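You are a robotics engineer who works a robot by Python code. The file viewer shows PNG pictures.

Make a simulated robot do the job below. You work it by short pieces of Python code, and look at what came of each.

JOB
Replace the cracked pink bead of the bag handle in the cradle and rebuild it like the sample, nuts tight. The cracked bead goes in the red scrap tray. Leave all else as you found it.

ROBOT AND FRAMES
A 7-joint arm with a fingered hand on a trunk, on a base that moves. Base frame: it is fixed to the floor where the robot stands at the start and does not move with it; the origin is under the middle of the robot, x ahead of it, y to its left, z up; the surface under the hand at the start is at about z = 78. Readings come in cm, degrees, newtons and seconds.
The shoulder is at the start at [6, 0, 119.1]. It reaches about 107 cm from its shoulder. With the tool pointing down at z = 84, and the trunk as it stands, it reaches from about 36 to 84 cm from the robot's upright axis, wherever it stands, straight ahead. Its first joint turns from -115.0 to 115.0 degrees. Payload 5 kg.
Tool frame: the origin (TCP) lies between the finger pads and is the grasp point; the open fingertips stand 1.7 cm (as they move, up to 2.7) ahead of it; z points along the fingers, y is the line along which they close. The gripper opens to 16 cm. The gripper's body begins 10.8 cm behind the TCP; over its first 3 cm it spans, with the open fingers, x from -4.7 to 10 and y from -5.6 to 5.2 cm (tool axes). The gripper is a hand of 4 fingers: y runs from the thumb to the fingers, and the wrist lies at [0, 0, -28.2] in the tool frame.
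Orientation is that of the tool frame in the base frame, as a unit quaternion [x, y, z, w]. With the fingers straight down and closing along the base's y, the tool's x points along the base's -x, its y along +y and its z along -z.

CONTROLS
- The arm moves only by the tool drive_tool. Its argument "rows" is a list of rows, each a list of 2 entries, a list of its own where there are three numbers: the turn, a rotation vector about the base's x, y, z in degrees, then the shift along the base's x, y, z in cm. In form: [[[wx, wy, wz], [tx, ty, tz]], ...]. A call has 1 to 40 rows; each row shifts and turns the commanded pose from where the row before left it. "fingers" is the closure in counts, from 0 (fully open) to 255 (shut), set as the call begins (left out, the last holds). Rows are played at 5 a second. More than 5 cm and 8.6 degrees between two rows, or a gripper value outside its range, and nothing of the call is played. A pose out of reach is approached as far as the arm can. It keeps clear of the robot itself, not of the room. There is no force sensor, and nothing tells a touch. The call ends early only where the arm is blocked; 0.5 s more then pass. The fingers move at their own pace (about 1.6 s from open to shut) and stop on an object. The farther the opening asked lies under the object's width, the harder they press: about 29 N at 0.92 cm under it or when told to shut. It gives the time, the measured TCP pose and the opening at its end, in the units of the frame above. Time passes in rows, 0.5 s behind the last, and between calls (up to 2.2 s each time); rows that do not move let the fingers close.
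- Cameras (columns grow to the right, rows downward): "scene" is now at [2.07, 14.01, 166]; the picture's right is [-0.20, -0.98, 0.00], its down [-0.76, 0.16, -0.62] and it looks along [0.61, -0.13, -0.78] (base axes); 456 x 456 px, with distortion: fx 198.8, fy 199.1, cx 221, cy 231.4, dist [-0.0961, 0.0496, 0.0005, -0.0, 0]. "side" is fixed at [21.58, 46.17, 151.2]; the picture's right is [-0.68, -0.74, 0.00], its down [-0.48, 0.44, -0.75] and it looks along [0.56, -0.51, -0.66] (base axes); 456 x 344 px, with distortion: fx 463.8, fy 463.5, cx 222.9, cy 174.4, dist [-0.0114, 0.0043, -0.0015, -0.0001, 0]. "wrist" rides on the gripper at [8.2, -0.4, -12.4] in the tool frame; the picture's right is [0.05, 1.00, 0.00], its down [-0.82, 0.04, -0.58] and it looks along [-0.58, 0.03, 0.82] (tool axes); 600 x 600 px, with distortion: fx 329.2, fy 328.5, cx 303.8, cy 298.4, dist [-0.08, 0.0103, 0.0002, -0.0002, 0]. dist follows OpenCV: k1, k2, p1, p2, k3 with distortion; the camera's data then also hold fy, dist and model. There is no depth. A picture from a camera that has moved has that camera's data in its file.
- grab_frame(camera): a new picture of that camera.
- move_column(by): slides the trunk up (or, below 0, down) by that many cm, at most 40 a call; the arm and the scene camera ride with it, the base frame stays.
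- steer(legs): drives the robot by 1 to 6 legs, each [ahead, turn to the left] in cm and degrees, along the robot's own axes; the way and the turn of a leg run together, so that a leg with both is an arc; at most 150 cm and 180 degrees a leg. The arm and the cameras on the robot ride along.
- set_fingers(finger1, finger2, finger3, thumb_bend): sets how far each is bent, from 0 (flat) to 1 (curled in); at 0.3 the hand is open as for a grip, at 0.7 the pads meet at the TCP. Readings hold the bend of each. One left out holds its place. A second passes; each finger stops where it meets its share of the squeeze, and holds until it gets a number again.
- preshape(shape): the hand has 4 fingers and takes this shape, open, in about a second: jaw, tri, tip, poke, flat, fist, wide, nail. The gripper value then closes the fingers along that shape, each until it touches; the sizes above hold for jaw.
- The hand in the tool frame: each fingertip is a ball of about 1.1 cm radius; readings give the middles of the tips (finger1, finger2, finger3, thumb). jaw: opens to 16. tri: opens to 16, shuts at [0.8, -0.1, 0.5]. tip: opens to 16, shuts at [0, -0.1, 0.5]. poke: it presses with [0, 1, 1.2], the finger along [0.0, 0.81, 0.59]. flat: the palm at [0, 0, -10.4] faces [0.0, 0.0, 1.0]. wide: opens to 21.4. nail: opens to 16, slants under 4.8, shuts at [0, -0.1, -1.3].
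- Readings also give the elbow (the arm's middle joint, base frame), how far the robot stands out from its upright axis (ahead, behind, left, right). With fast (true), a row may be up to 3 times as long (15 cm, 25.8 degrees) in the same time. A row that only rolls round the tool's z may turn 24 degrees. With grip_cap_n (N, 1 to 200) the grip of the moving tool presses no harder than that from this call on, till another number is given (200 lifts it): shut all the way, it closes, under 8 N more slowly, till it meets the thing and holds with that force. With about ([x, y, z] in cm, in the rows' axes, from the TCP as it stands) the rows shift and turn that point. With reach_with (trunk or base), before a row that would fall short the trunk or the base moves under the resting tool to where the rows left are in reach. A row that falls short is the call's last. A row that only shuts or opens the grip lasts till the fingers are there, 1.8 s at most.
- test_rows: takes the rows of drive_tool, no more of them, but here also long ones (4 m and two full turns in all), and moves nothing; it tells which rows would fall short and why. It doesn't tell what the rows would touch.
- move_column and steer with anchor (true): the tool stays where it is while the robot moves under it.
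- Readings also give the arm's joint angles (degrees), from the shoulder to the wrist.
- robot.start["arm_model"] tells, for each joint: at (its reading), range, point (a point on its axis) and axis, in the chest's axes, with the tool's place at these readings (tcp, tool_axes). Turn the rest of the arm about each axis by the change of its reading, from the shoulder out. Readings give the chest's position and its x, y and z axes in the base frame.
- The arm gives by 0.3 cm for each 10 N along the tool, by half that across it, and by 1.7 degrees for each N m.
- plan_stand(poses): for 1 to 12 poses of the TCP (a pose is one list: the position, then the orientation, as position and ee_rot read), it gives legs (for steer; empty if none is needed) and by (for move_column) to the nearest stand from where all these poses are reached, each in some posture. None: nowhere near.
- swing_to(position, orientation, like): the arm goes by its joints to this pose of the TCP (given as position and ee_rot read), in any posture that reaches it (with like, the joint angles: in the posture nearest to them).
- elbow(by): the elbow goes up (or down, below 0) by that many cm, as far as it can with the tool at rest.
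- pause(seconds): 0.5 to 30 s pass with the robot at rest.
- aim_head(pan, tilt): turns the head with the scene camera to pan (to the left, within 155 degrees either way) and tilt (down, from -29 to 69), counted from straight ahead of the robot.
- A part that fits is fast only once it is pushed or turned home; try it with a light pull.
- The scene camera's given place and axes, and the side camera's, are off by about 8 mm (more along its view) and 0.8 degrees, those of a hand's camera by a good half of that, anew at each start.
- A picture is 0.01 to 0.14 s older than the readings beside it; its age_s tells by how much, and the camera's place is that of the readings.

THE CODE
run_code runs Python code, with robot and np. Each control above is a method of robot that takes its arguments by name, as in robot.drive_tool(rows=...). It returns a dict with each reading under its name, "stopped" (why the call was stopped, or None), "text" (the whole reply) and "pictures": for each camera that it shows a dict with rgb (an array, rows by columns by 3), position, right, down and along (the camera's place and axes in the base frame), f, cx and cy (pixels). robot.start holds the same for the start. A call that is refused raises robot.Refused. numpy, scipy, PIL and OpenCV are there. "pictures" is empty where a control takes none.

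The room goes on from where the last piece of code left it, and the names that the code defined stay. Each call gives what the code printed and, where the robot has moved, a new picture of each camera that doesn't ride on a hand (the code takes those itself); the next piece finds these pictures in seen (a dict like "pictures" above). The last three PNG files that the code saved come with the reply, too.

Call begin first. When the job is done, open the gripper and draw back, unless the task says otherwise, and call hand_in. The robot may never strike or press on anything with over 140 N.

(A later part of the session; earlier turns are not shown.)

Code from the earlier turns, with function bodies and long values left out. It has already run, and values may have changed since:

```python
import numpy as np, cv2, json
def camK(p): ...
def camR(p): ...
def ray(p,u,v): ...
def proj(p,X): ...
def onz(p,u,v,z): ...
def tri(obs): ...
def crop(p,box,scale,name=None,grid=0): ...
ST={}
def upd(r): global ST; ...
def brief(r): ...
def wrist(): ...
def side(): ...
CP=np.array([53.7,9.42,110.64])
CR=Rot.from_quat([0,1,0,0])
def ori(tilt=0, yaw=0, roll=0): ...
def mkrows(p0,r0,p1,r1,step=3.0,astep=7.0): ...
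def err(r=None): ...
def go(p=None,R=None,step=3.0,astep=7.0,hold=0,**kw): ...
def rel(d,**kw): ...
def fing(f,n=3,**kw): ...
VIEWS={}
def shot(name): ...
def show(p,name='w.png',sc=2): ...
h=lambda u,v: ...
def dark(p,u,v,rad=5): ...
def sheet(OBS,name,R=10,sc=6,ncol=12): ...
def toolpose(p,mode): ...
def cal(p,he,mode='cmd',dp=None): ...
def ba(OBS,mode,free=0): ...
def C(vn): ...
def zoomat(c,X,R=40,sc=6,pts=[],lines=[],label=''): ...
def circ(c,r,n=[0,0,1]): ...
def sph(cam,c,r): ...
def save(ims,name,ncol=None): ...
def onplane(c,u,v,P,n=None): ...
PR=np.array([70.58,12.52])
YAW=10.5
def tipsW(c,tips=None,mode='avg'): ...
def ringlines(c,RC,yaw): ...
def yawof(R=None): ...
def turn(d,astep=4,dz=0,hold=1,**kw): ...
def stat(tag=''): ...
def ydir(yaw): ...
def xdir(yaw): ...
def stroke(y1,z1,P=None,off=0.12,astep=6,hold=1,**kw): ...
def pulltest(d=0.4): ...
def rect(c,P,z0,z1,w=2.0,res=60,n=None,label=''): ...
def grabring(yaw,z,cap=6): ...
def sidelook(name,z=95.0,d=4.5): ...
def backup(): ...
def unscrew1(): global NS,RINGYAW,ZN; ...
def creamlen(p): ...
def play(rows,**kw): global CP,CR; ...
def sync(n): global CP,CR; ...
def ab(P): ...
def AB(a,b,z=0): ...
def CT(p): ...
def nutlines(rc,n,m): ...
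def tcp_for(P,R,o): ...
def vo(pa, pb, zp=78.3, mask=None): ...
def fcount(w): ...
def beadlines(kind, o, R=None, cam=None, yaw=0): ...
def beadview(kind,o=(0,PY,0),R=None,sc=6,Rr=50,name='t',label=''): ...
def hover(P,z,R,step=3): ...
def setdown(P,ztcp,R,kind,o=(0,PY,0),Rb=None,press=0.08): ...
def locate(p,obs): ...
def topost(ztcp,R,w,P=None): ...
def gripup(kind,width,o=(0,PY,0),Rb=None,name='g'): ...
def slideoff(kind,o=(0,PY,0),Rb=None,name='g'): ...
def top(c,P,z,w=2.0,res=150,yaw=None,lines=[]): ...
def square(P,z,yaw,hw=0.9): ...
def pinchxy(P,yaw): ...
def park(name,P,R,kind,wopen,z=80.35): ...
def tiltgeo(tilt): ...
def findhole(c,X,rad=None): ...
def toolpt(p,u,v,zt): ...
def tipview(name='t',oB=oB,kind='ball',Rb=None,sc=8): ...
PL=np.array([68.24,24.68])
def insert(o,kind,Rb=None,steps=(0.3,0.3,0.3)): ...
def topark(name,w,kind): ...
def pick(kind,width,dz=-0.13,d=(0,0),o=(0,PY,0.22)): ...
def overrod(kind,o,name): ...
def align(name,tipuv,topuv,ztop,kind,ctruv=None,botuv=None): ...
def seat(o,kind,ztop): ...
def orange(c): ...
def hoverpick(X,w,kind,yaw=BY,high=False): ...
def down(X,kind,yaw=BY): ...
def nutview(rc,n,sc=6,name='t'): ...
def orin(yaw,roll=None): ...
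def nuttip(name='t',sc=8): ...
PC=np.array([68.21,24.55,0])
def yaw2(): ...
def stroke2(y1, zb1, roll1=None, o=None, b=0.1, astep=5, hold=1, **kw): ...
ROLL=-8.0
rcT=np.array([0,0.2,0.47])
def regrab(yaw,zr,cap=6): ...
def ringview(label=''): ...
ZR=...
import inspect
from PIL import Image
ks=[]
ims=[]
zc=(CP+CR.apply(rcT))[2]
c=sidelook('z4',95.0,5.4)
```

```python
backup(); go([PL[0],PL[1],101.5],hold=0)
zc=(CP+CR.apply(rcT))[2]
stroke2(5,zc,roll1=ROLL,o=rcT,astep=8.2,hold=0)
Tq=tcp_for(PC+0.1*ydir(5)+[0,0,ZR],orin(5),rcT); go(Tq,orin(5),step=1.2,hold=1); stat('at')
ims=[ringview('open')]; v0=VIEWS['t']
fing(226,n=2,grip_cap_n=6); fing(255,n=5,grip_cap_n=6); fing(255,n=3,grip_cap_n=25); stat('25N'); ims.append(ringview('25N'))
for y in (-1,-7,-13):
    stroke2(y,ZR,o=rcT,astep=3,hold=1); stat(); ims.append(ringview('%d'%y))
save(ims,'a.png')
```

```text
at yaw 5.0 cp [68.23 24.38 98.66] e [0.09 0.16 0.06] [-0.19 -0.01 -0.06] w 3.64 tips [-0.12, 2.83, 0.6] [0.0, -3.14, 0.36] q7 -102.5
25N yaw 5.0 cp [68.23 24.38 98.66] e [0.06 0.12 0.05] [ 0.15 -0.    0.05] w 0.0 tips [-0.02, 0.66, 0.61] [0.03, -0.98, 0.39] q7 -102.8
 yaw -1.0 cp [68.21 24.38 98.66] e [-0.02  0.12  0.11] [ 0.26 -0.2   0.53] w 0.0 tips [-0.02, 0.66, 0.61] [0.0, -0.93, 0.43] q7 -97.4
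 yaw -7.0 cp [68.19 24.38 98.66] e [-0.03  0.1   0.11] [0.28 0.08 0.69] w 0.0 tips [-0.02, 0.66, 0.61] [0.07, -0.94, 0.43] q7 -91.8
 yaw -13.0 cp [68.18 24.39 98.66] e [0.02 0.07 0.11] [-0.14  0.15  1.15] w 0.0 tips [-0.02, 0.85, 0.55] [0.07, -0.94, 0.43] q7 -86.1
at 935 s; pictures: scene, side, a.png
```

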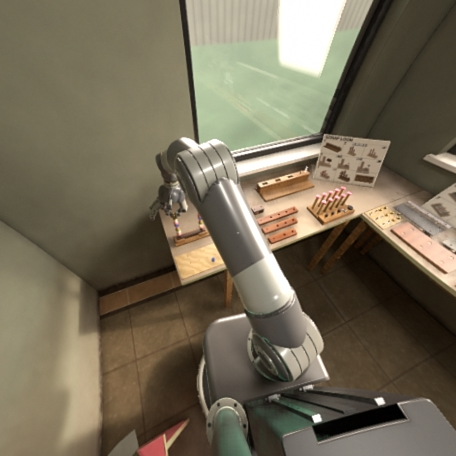

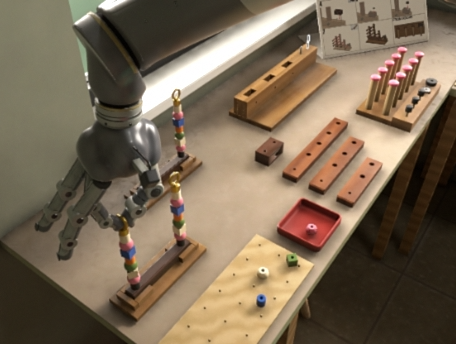

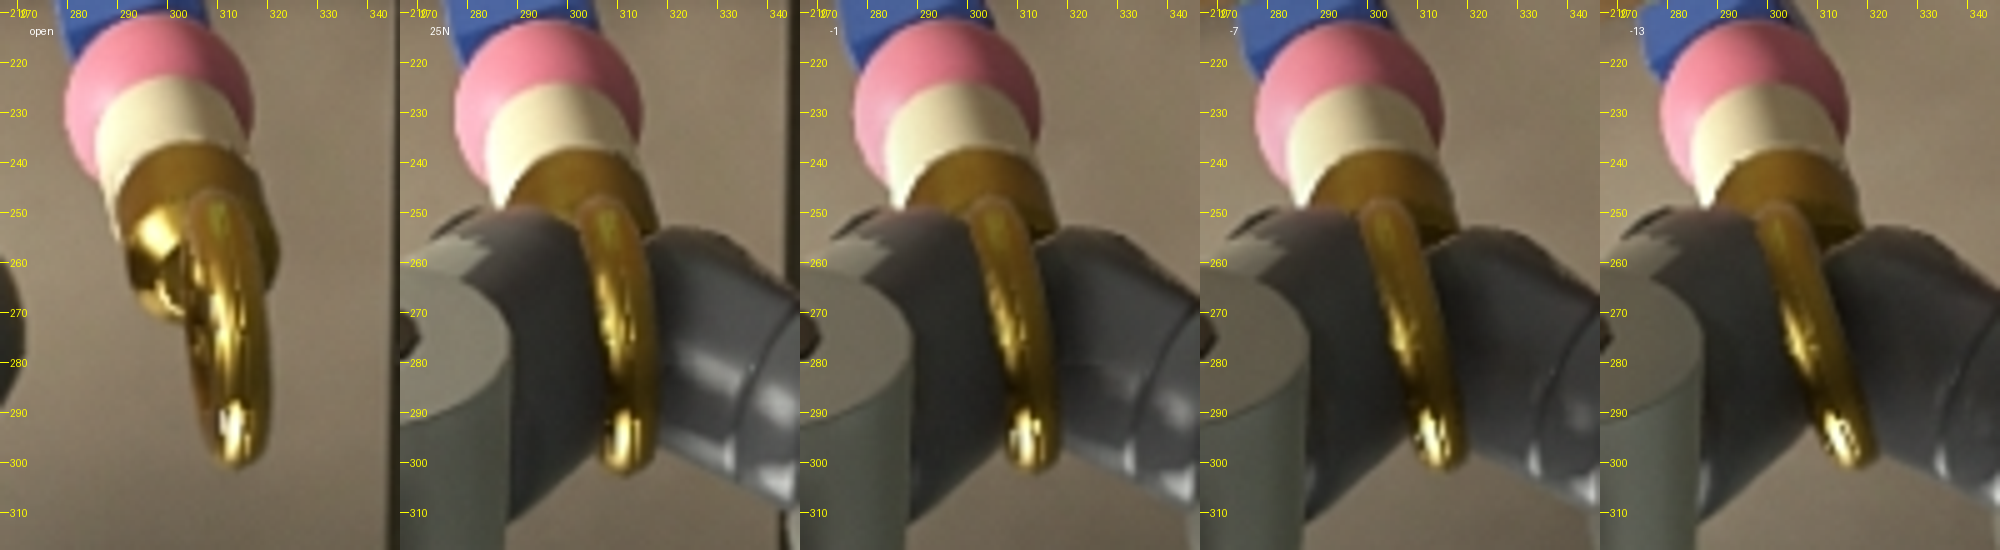

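```python
fing(fcount(3.6),n=5,grip_cap_n=15); stat()
ims=[ringview('open')]
stroke2(5,ZR,o=rcT,astep=6,hold=1); ims.append(ringview('5 after'))
ims.append(zoomat(CT(v0),[0,0,1.6],(40,55),5,label='5 before'))
rel([0,0,4.8],step=1.6); stat()
save(ims,'a.png')
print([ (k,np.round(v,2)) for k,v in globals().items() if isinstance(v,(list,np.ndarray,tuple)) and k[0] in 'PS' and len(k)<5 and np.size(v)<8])
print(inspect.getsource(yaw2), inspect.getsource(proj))
```

```text
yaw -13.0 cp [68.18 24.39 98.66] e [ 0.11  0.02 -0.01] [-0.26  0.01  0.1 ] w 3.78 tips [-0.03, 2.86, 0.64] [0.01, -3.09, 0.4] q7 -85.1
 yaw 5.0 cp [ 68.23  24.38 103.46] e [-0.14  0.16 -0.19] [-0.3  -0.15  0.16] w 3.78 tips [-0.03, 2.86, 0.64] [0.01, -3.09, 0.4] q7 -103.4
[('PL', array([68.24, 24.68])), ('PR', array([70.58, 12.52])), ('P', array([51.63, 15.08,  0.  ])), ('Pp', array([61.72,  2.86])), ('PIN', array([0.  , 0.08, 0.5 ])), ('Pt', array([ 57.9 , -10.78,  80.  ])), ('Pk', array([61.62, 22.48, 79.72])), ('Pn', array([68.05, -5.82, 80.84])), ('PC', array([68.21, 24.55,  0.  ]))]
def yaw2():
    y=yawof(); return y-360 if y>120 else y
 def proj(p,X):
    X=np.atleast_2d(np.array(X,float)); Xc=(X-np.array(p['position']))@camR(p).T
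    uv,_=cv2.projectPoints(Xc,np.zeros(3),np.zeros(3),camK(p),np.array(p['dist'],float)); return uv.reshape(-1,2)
at 939 s; pictures: scene, side, a.png
```

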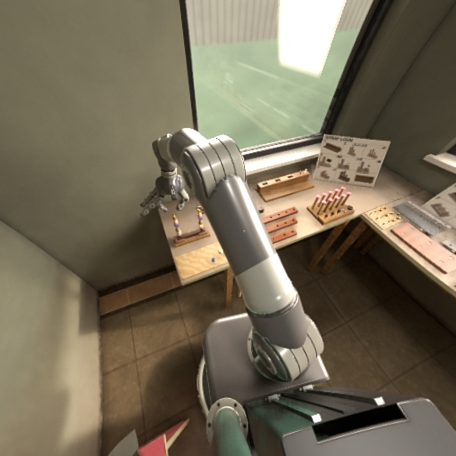

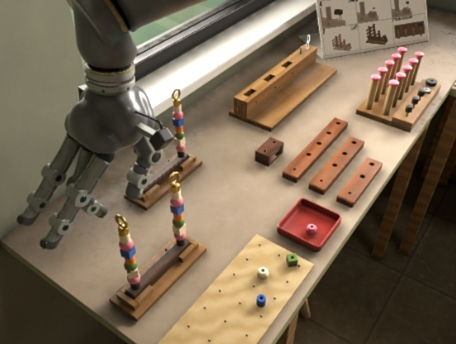

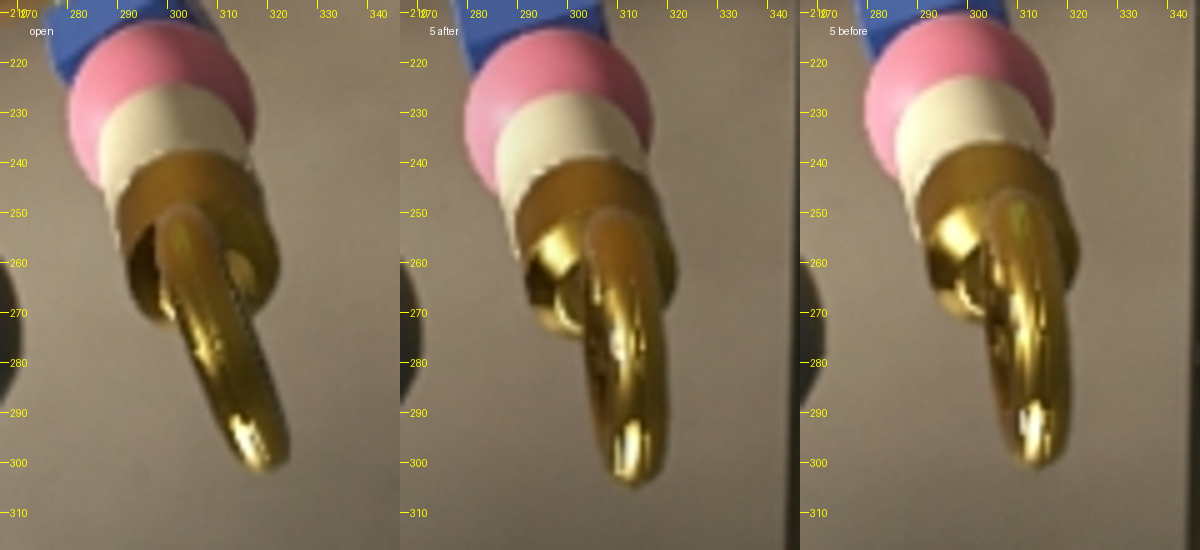

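```python
s=seen['side']
def bp(c,uv,z):
    K=np.array([[c['f'],0,c['cx']],[0,c.get('fy',c['f']),c['cy']],[0,0,1]])
    n=cv2.undistortPoints(np.array([[uv]],float),K,np.array(c['dist'],float))[0,0]
    d=n[0]*np.array(c['right'])+n[1]*np.array(c['down'])+np.array(c['along']); p=np.array(c['position'])
    return p+d*(z-p[2])/d[2]
for uv in [(135.7,120.7),(176.3,94.3),(120.7,222),(174,178)]: print(bp(s,uv,98.25))
# where would the spare tips be at the right post
for y in (-79.5,-95):
    T=tcp_for(np.array([70.55,12.5,ZR]),orin(y),rcT)
    print(y,[np.round(T+orin(y).apply(t),1) for t in ([3,13.5,-1.5],[-3,13.5,-1.5],[0,-5,0])])
```

```text
[90.46  6.76 98.25]
[92.9  -5.51 98.25]
[68.91 24.36 98.25]
[71.5  11.83 98.25]
-79.5 [array([ 82.7,  17.8, 102. ]), array([ 83.8,  11.9, 102. ]), array([65.4, 11.5, 98. ])]
-95 [array([ 83.7,  14.4, 102. ]), array([ 83.1,   8.4, 102. ]), array([65.4, 13. , 98. ])]
at 939 s; pictures: none, as the robot has not moved
```

```python
PC_L=PC.copy()
zc=(CP+CR.apply(rcT))[2]
stroke2(-79.5,zc,o=rcT,astep=8.0,hold=0)
PC=np.array([PR[0]+(PC_L[0]-PL[0]),PR[1]+(PC_L[1]-PL[1]),0.]); print(PC)
go(tcp_for(PC+0.1*ydir(-79.5)+[0,0,zc],orin(-79.5),rcT),orin(-79.5),hold=0)
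go(tcp_for(PC+0.1*ydir(-79.5)+[0,0,ZR+2.5],orin(-79.5),rcT),orin(-79.5),step=1.5,hold=2); stat()
shot('rr'); c=C('rr')
save([zoomat(c,[PC[0],PC[1],98.2],(60,70),5,pts=[[PC[0],PC[1],98.2],[PC[0],PC[1],99.55],[PC[0],PC[1],97]])],'a.png')
Image.fromarray(c['rgb']).resize((900,900)).save('b.png')
```

```text
[70.55 12.39  0.  ]
 yaw -79.5 cp [ 70.39  12.36 101.16] e [-0.04  0.05  0.  ] [-0.09  0.    0.08] w 3.78 tips [-0.03, 2.86, 0.64] [0.01, -3.09, 0.4] q7 -31.8
at 944 s; pictures: scene, side, a.png, b.png
```

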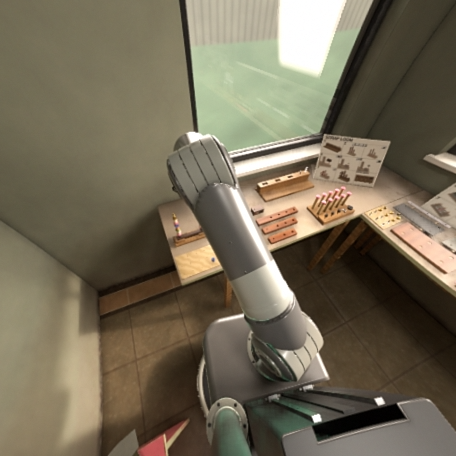

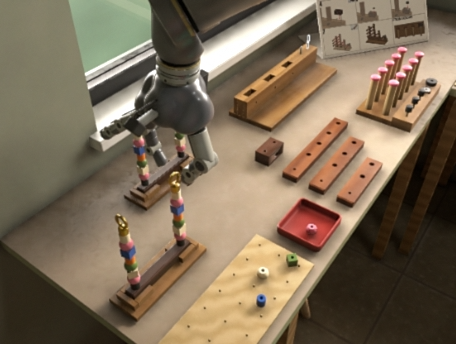

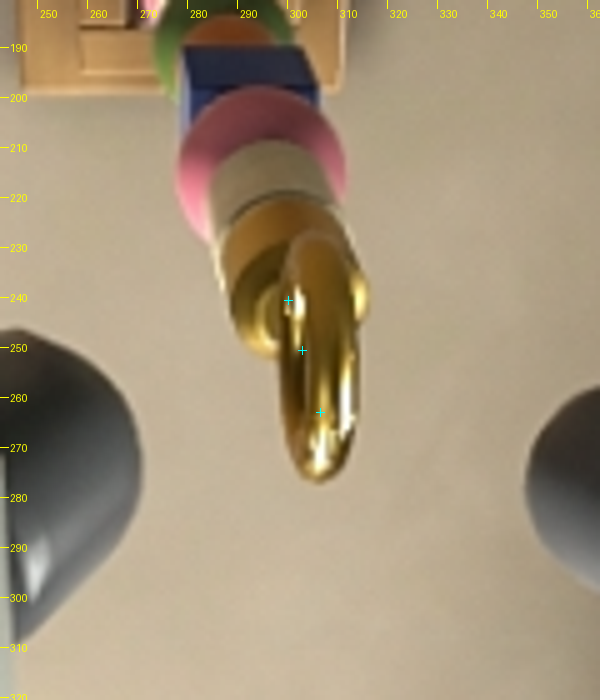

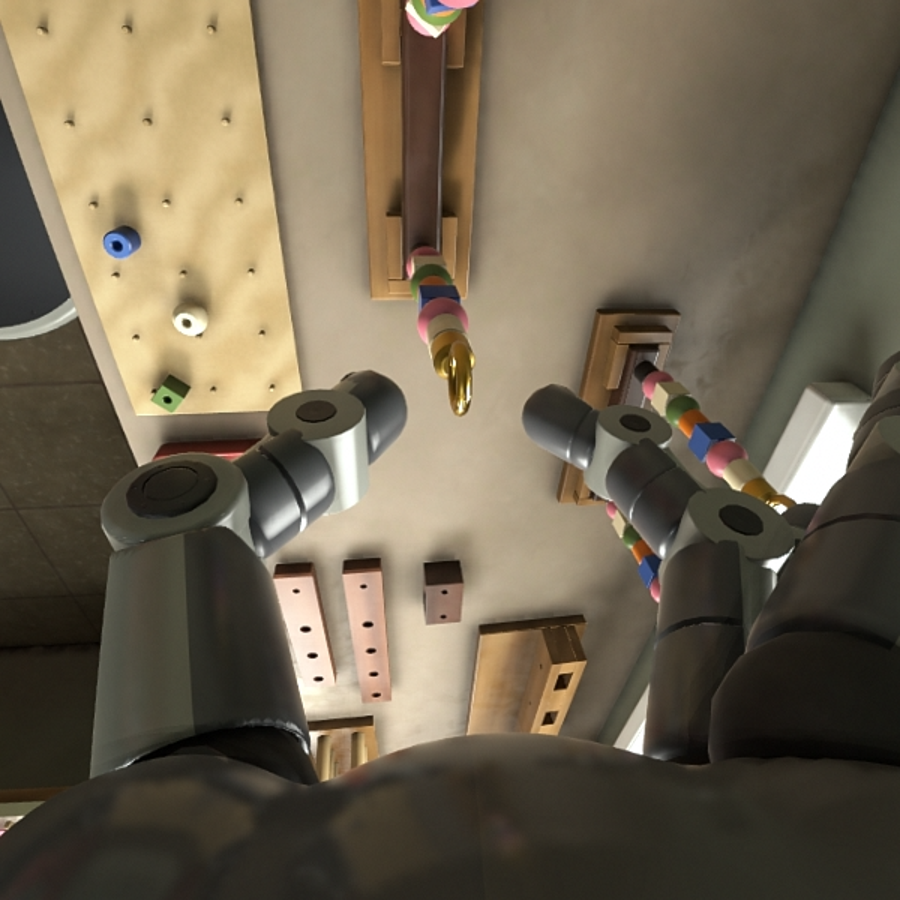

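```python
go(tcp_for(PC+0.1*ydir(-79.5)+[0,0,ZR],orin(-79.5),rcT),orin(-79.5),step=1.2,hold=2); stat()
ims=[ringview('R open'),zoomat(CT(v0),[0,0,1.6],(40,55),5,label='L ref')]
save(ims,'a.png')
```

```text
yaw -79.5 cp [70.39 12.36 98.66] e [-0.09  0.09  0.07] [0.06 0.02 0.25] w 3.78 tips [-0.03, 2.86, 0.64] [0.01, -3.09, 0.4] q7 -31.5
at 946 s; pictures: scene, side, a.png
```

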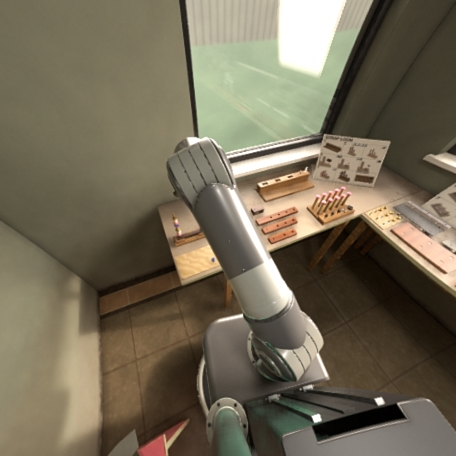

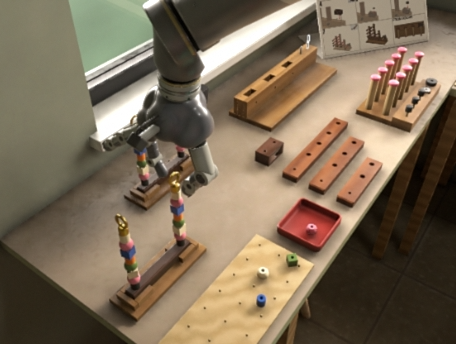

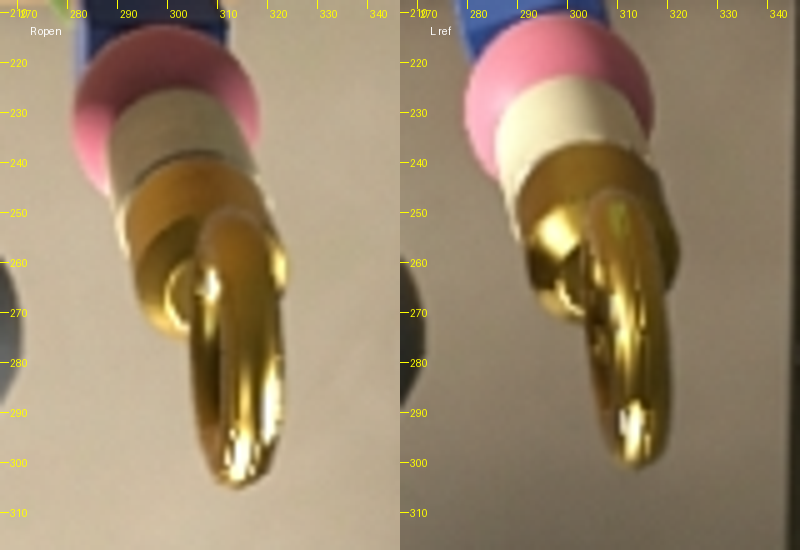

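```python
PC=PC+0.08*ydir(-79.5)+0.08*xdir(-79.5)
go(tcp_for(PC+0.1*ydir(-83)+[0,0,ZR],orin(-83),rcT),orin(-83),step=1.2,hold=1); stat()
ims=[ringview('open')]; v1=VIEWS['t']
fing(226,n=2,grip_cap_n=6); fing(255,n=5,grip_cap_n=6); fing(255,n=3,grip_cap_n=20); stat('20N'); ims.append(ringview('20N'))
for y in (-89,-95,-101):
    stroke2(y,ZR,o=rcT,astep=3,hold=1); stat(); ims.append(ringview('%d'%y))
save(ims,'a.png')
```

```text
yaw -83.0 cp [70.48 12.3  98.66] e [0.02 0.01 0.15] [ 0.24 -0.03  0.01] w 3.78 tips [-0.03, 2.86, 0.64] [0.01, -3.09, 0.4] q7 -28.1
20N yaw -83.0 cp [70.48 12.3  98.66] e [ 0.06 -0.    0.16] [-0.02 -0.13  0.31] w 0.0 tips [0.01, 0.78, 0.6] [-0.01, -0.88, 0.27] q7 -28.2
 yaw -89.0 cp [70.48 12.32 98.66] e [0.16 0.1  0.03] [-0.26 -0.11  0.36] w 0.0 tips [0.01, 0.78, 0.6] [-0.01, -0.88, 0.27] q7 -22.2
 yaw -95.0 cp [70.48 12.34 98.66] e [0.03 0.11 0.13] [0.14 0.04 0.62] w 0.0 tips [0.01, 0.78, 0.6] [-0.01, -0.88, 0.27] q7 -17.8
 yaw -101.0 cp [70.48 12.35 98.66] e [0.02 0.11 0.12] [-0.16 -0.05  0.41] w 0.0 tips [0.01, 0.78, 0.6] [-0.01, -0.88, 0.27] q7 -11.5
at 954 s; pictures: scene, side, a.png
```

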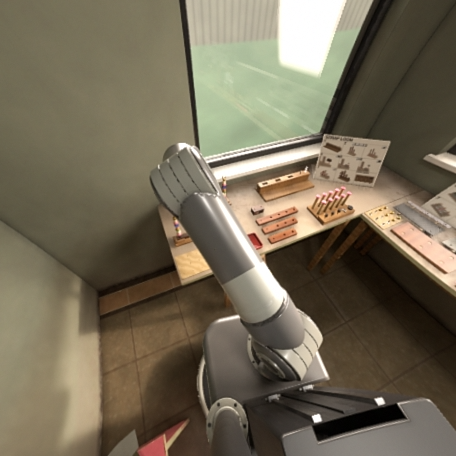

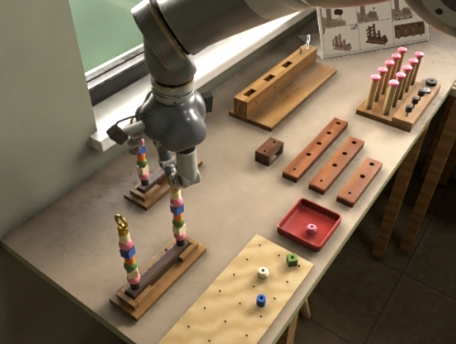

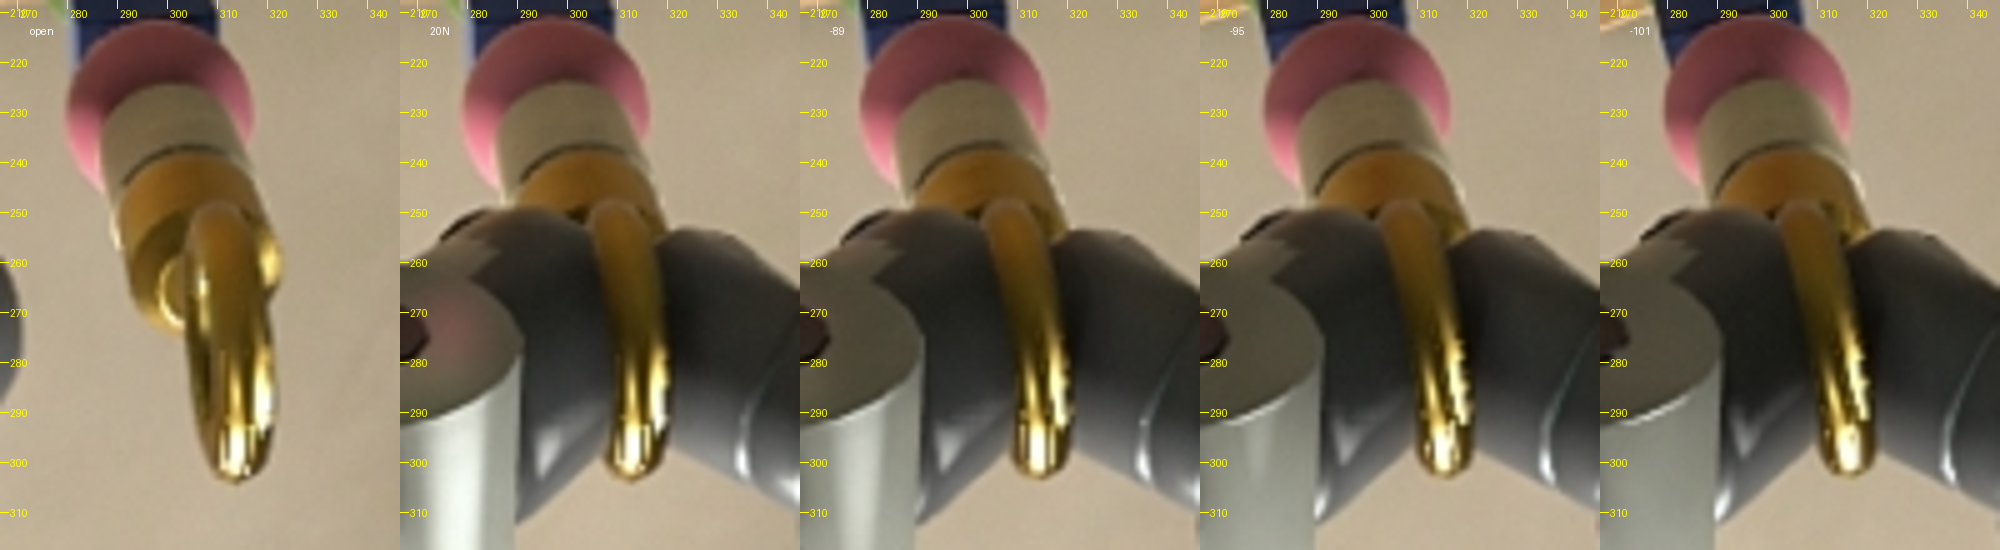

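```python
ims=[ims[-1]]
for y in (-107,-113):
    stroke2(y,ZR,o=rcT,astep=3,hold=1); stat(); ims.append(ringview('%d'%y))
save(ims,'a.png')
Image.fromarray(VIEWS['t']['rgb']).resize((900,900)).save('b.png')
```

```text
yaw -107.0 cp [70.49 12.37 98.66] e [0.04 0.11 0.13] [-0.33  0.02  0.76] w 0.0 tips [0.01, 0.78, 0.6] [-0.01, -0.88, 0.27] q7 -6.2
 yaw -113.0 cp [70.49 12.39 98.66] e [0.13 0.1  0.09] [-0.07  0.07  0.76] w 0.0 tips [0.01, 0.78, 0.6] [-0.01, -0.88, 0.27] q7 -0.7
at 955 s; pictures: scene, side, a.png, b.png
```

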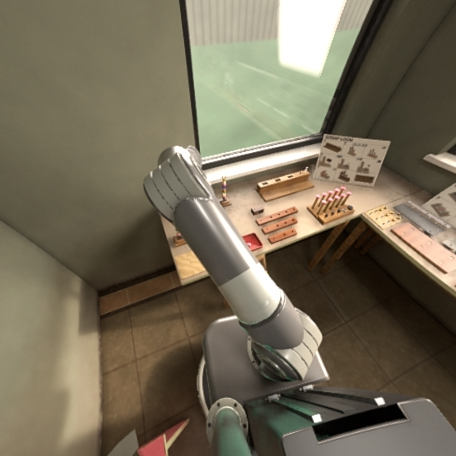

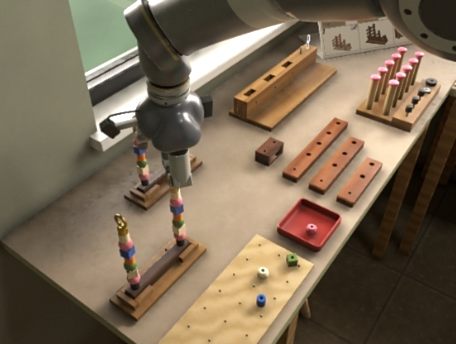

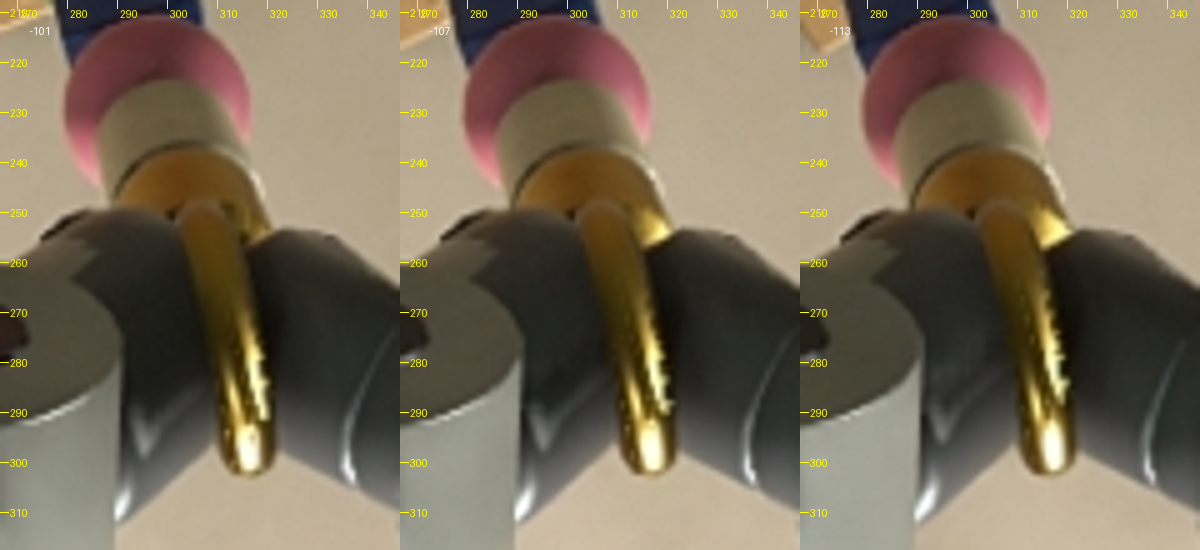

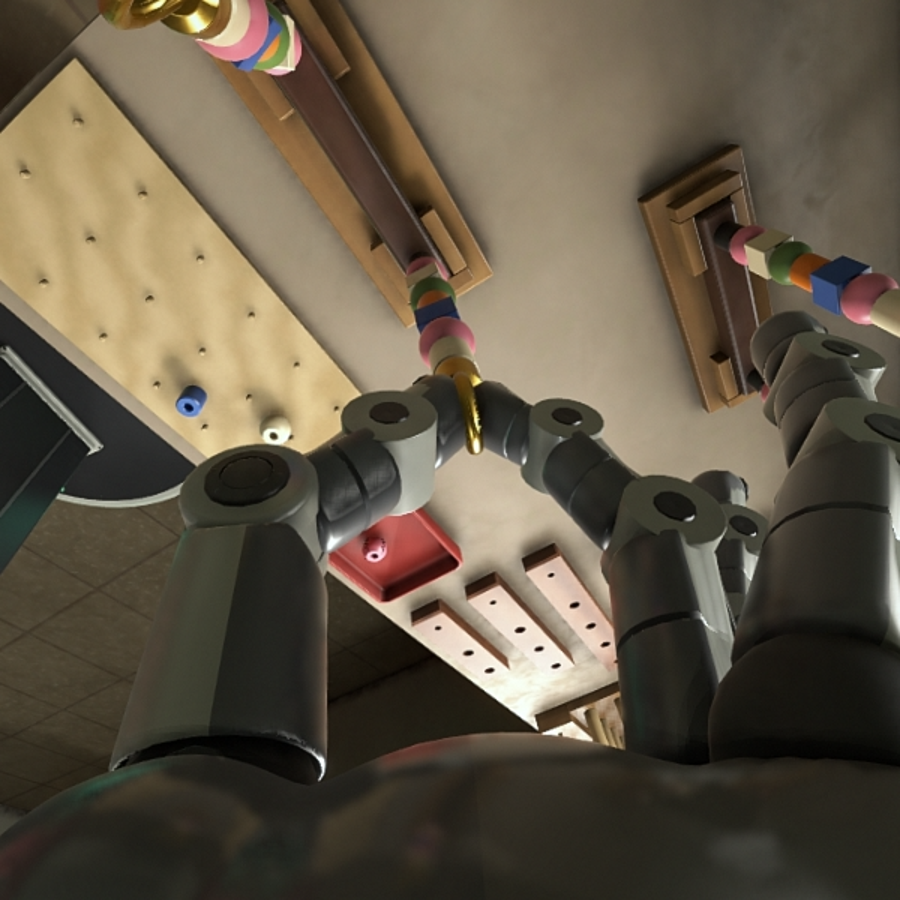

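```python
def tighten(y,n,dy=7):
    ims=[]
    for i in range(n):
        y-=dy
        stroke2(y,ZR,o=rcT,astep=3.5,hold=1); stat(); ims.append(ringview('%d'%y))
        g=ST['fingertips'][1][1]-ST['fingertips'][3][1]; e=err()[1][2]
        if g>1.8 or e>1.05: print('stop',g,e); break
    save(ims,'a.png'); return y
yy=tighten(-113,4)
```

```text
yaw -120.0 cp [70.5  12.4  98.66] e [0.07 0.09 0.06] [-0.29 -0.14  0.67] w 0.0 tips [-0.09, 0.46, 0.57] [-0.04, -0.76, 0.29] q7 6.0
 yaw -127.0 cp [70.51 12.42 98.66] e [ 0.08  0.07 -0.02] [-0.26  0.32  0.72] w 0.0 tips [0.0, 0.54, 0.51] [-0.05, -0.92, 0.3] q7 11.9
 yaw -134.0 cp [70.53 12.44 98.66] e [0.06 0.02 0.05] [0.09 0.1  0.4 ] w 0.0 tips [0.0, 0.54, 0.51] [-0.05, -0.92, 0.3] q7 18.3
 yaw -141.0 cp [70.54 12.45 98.66] e [ 0.   -0.    0.05] [-0.14  0.27  0.57] w 0.0 tips [0.0, 0.54, 0.51] [-0.05, -0.92, 0.3] q7 24.1
at 958 s; pictures: scene, side, a.png
```

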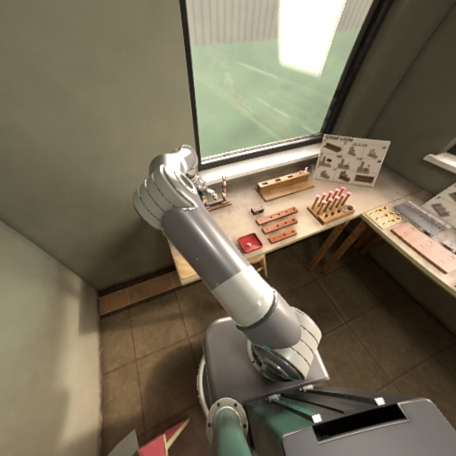

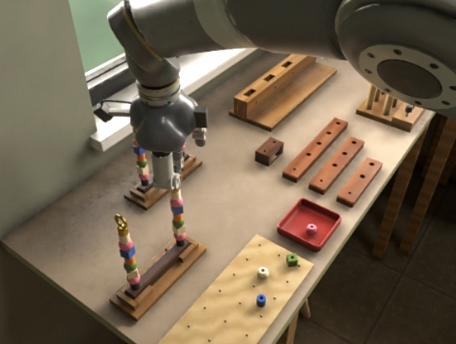

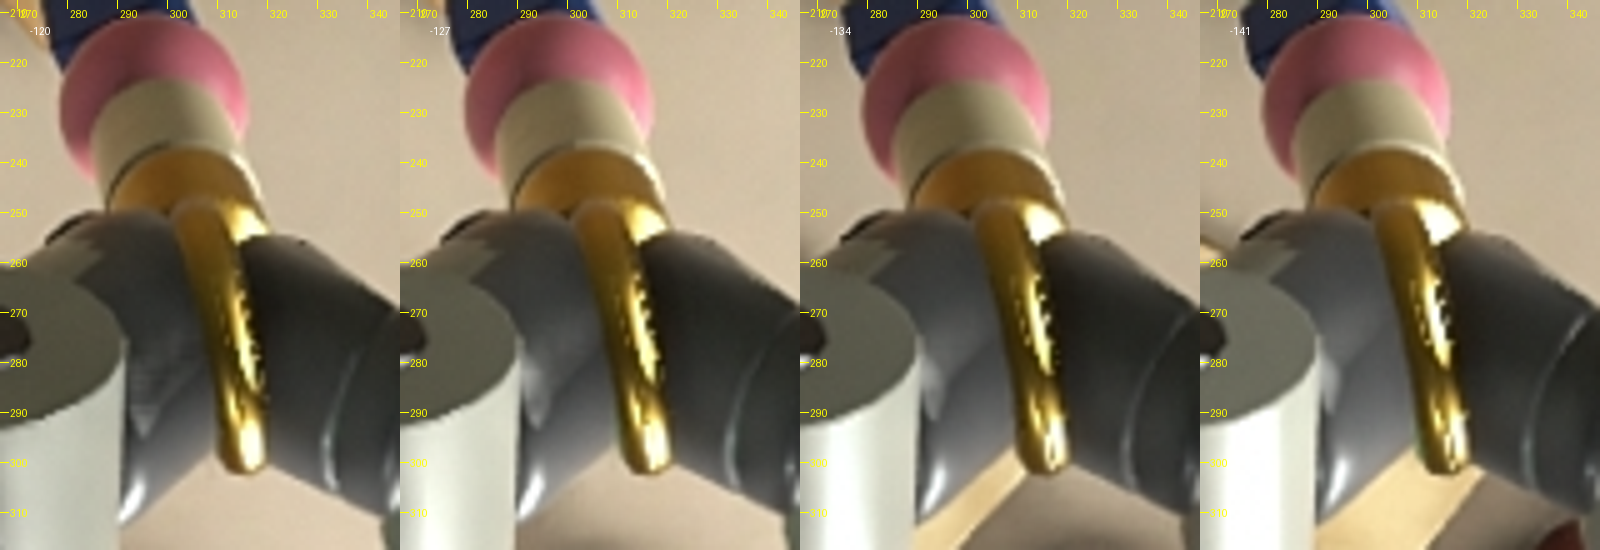

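```python
yy=tighten(yy,4)
print(ST['joint angles'],ST['elbow'])
```

```text
yaw -148.0 cp [70.56 12.46 98.66] e [0.03 0.03 0.05] [-0.16  0.13  0.46] w 0.0 tips [0.0, 0.54, 0.51] [-0.05, -0.92, 0.3] q7 30.3
 yaw -155.0 cp [70.58 12.47 98.66] e [0.02 0.02 0.05] [-0.04  0.16  0.58] w 0.0 tips [0.0, 0.54, 0.51] [-0.05, -0.92, 0.3] q7 35.0
 yaw -162.0 cp [70.59 12.48 98.66] e [0.05 0.03 0.06] [-0.05  0.16  0.91] w 0.0 tips [0.0, 0.54, 0.51] [-0.05, -0.92, 0.3] q7 40.6
 yaw -169.0 cp [70.61 12.48 98.66] e [-0.01  0.01  0.05] [-0.21  0.24  0.95] w 0.0 tips [0.0, 0.54, 0.51] [-0.05, -0.92, 0.3] q7 46.3
[-44.9, 57.9, -54.4, 75.9, 16.8, 78.8, 46.3] [32.31, 21.74, 137.8]
at 962 s; pictures: scene, side, a.png
```

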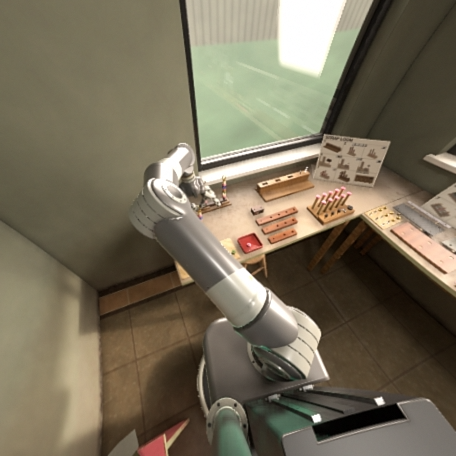

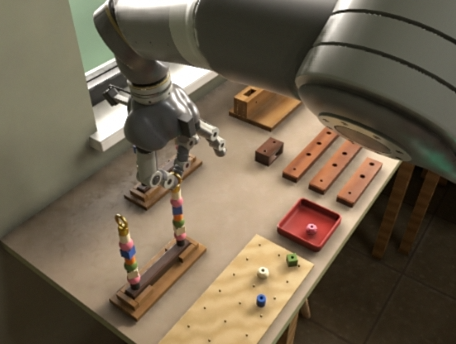

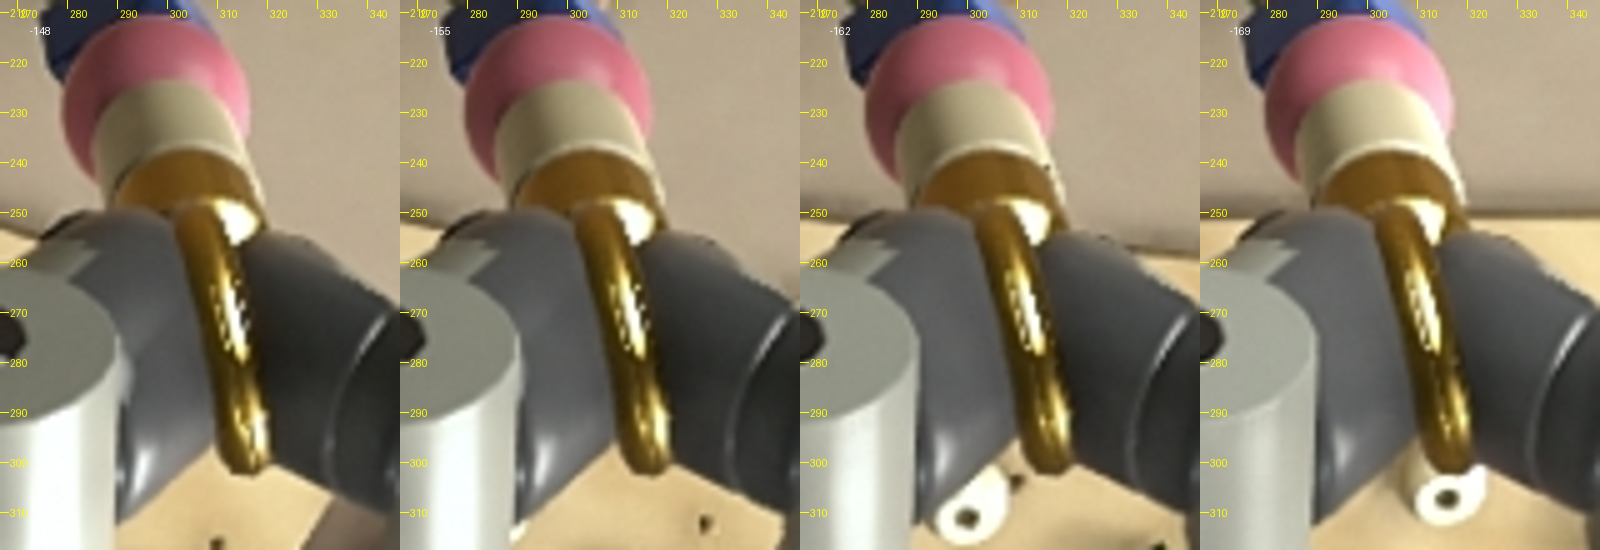

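```python
YREF=-170
def yaw2():
    y=yawof(); return y-360*np.round((y-YREF)/360)
yy=tighten(yy,4)
print(ST['joint angles'],ST['elbow'])
Image.fromarray(VIEWS['t']['rgb']).resize((900,900)).save('b.png')
```

```text
yaw -176.0 cp [70.63 12.49 98.66] e [-0.08  0.14  0.01] [-0.16  0.23  0.92] w 0.0 tips [0.0, 0.54, 0.51] [-0.05, -0.92, 0.3] q7 52.0
 yaw 177.0 cp [70.65 12.49 98.66] e [-0.11  0.18  0.02] [0.09 0.3  0.68] w 0.0 tips [-0.01, 0.71, 0.61] [-0.05, -0.92, 0.3] q7 57.8
 yaw 170.0 cp [70.67 12.48 98.66] e [-0.11  0.2   0.03] [0.07 0.16 0.79] w 0.0 tips [-0.01, 0.71, 0.61] [-0.05, -0.92, 0.3] q7 63.2
 yaw 163.0 cp [70.69 12.48 98.66] e [-0.06  0.1   0.17] [0.15 0.22 0.63] w 0.0 tips [-0.01, 0.71, 0.61] [-0.05, -0.92, 0.3] q7 68.9
[-44.0, 62.8, -59.3, 70.4, 18.2, 89.3, 68.9] [33.69, 22.06, 135.14]
at 966 s; pictures: scene, side, a.png, b.png
```

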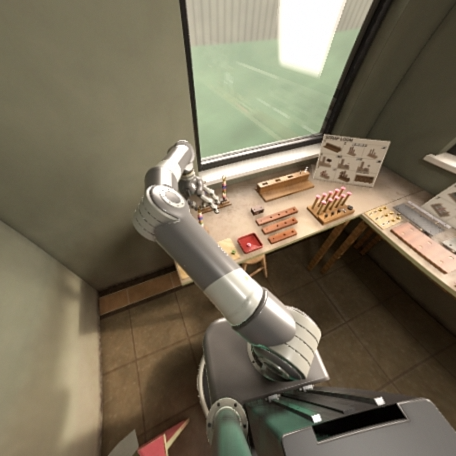

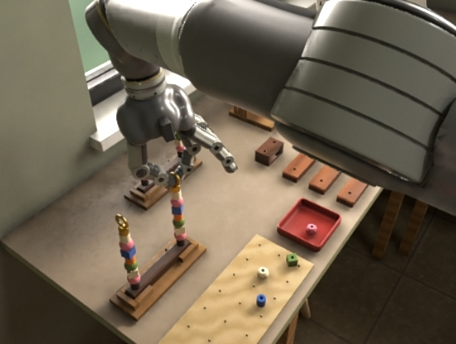

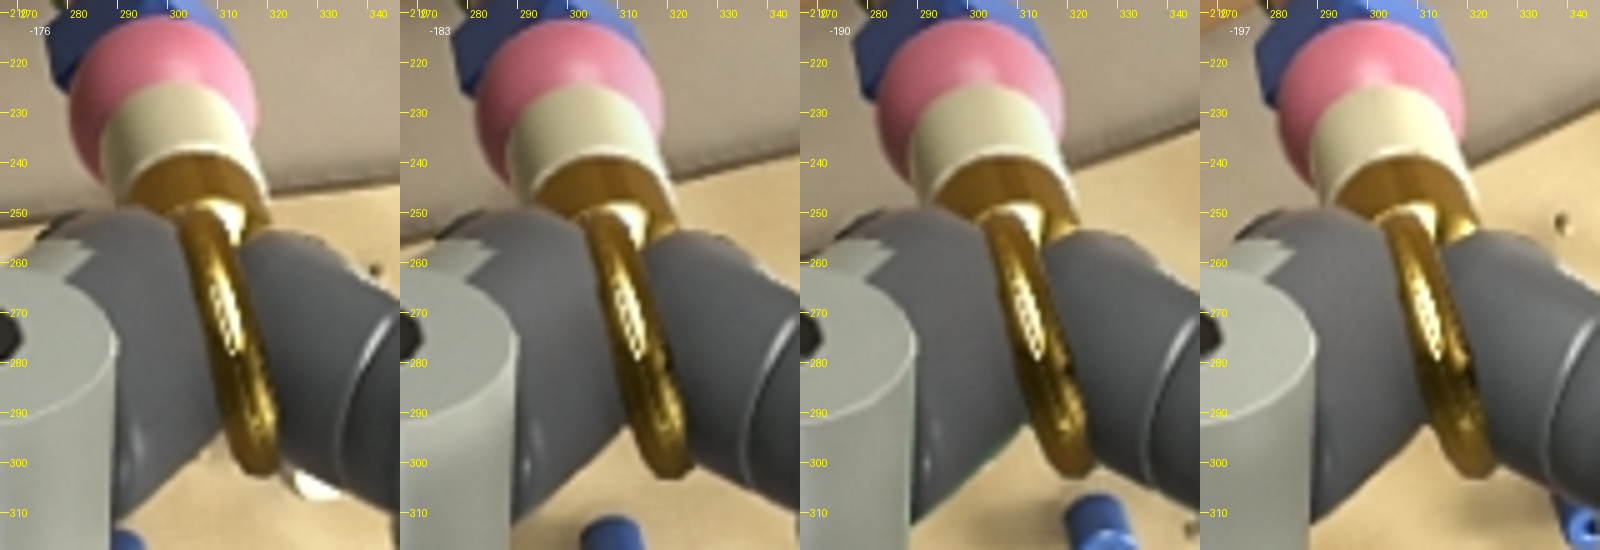

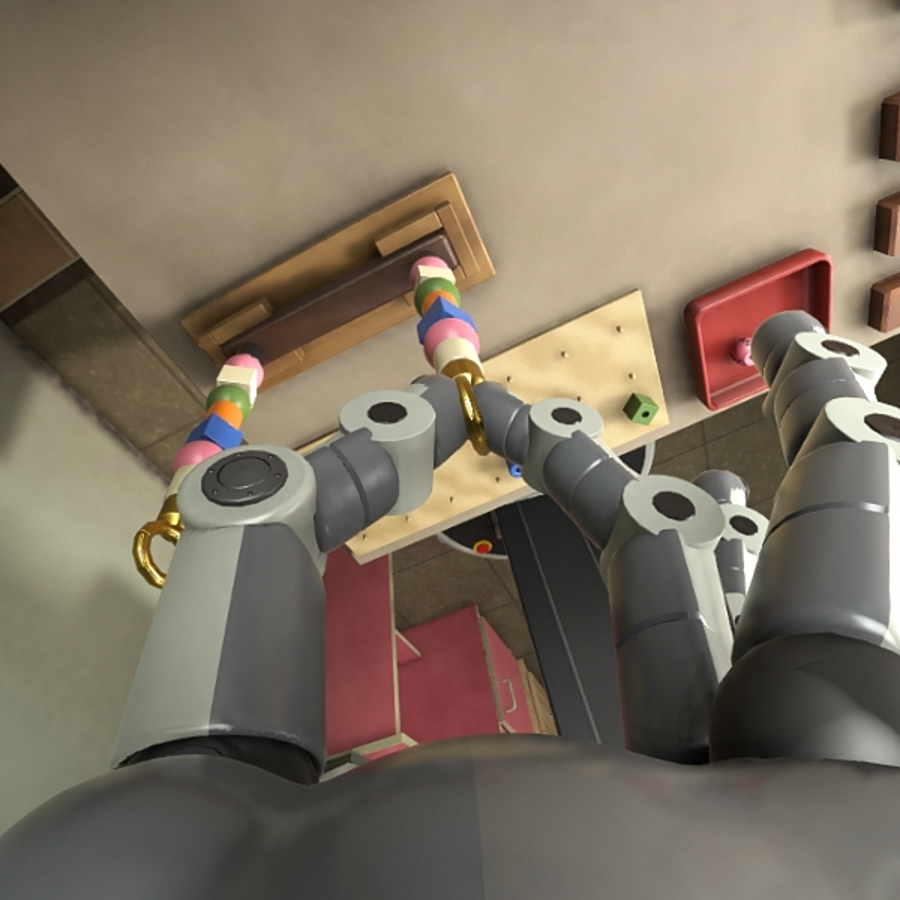

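```python
YREF=-200
fing(255,n=2,grip_cap_n=27); stat()
def tighten(y,n,dy=7,gmax=1.85,emax=1.3):
    ims=[]
    for i in range(n):
        y-=dy
        stroke2(y,ZR,o=rcT,astep=3.5,hold=1); stat(); ims.append(ringview('%d'%y))
        g=ST['fingertips'][1][1]-ST['fingertips'][3][1]; e=err()[1][2]
        if g>gmax or e>emax: print('stop',g,e); break
    save(ims,'a.png'); return y
yy=tighten(yy,4)
print(ST['joint angles'],ST['elbow'])
```

```text
yaw 163.0 cp [70.69 12.48 98.66] e [-0.08  0.08  0.15] [0.03 0.24 0.61] w 0.0 tips [0.01, 0.69, 0.44] [-0.05, -0.92, 0.3] q7 68.9
 yaw 156.0 cp [70.71 12.47 98.66] e [-0.1   0.11  0.16] [-0.05  0.14  0.97] w 0.0 tips [-0.01, 0.6, 0.62] [-0.05, -0.92, 0.3] q7 74.2
 yaw 149.0 cp [70.73 12.46 98.66] e [-0.06  0.1   0.14] [-0.14 -0.21  0.91] w 0.0 tips [0.01, 0.72, 0.49] [-0.05, -0.92, 0.3] q7 80.0
 yaw 142.0 cp [70.75 12.45 98.66] e [-0.13  0.11 -0.04] [-0.1   0.01  0.84] w 0.0 tips [0.08, 0.65, 0.6] [-0.05, -0.92, 0.3] q7 85.4
 yaw 135.0 cp [70.76 12.44 98.66] e [0.04 0.18 0.12] [0.11 0.07 1.07] w 0.0 tips [0.08, 0.65, 0.6] [-0.05, -0.92, 0.3] q7 90.6
[-42.6, 66.7, -63.8, 66.3, 20.4, 98.2, 90.6] [35.29, 21.79, 133.02]
at 970 s; pictures: scene, side, a.png
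```

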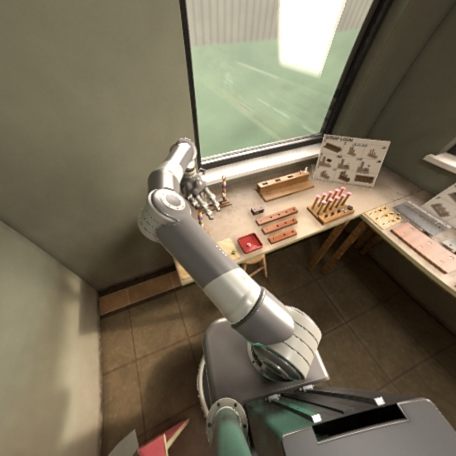

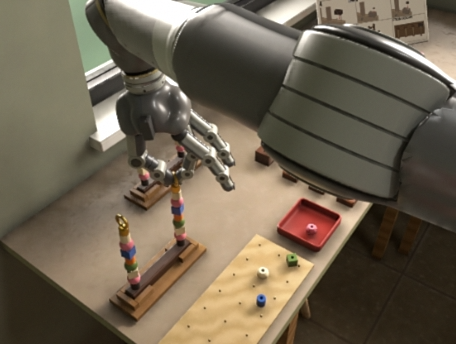

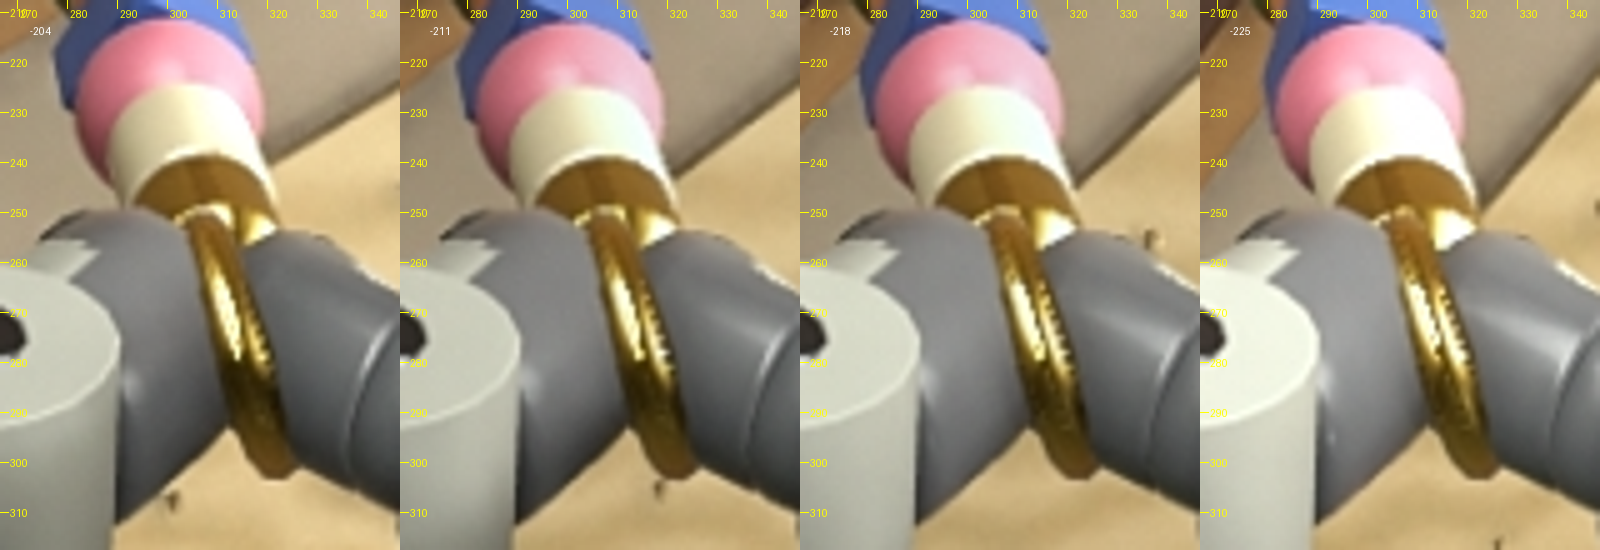

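```python
YREF=-240
yy=tighten(yy,4)
print(ST['joint angles'],ST['elbow'])
```

```text
yaw 128.0 cp [70.77 12.42 98.66] e [0.01 0.16 0.12] [-0.    0.    1.08] w 0.0 tips [0.08, 0.65, 0.6] [-0.05, -0.92, 0.3] q7 95.5
 yaw 121.0 cp [70.79 12.41 98.66] e [0.03 0.16 0.12] [-0.17  0.14  1.25] w 0.0 tips [0.08, 0.65, 0.6] [-0.05, -0.92, 0.3] q7 101.0
 yaw 114.0 cp [70.79 12.39 98.66] e [0.08 0.03 0.03] [-0.07  0.14  1.24] w 0.0 tips [-0.08, 0.9, 0.62] [-0.05, -0.92, 0.3] q7 106.3
 yaw 107.0 cp [70.8  12.37 98.66] e [0.12 0.03 0.03] [-0.15  0.27  1.2 ] w 0.0 tips [-0.08, 0.9, 0.62] [-0.05, -0.92, 0.3] q7 112.0
[-41.2, 70.0, -68.7, 63.8, 23.9, 106.4, 112.0] [36.16, 21.73, 131.21]
at 973 s; pictures: scene, side, a.png
```

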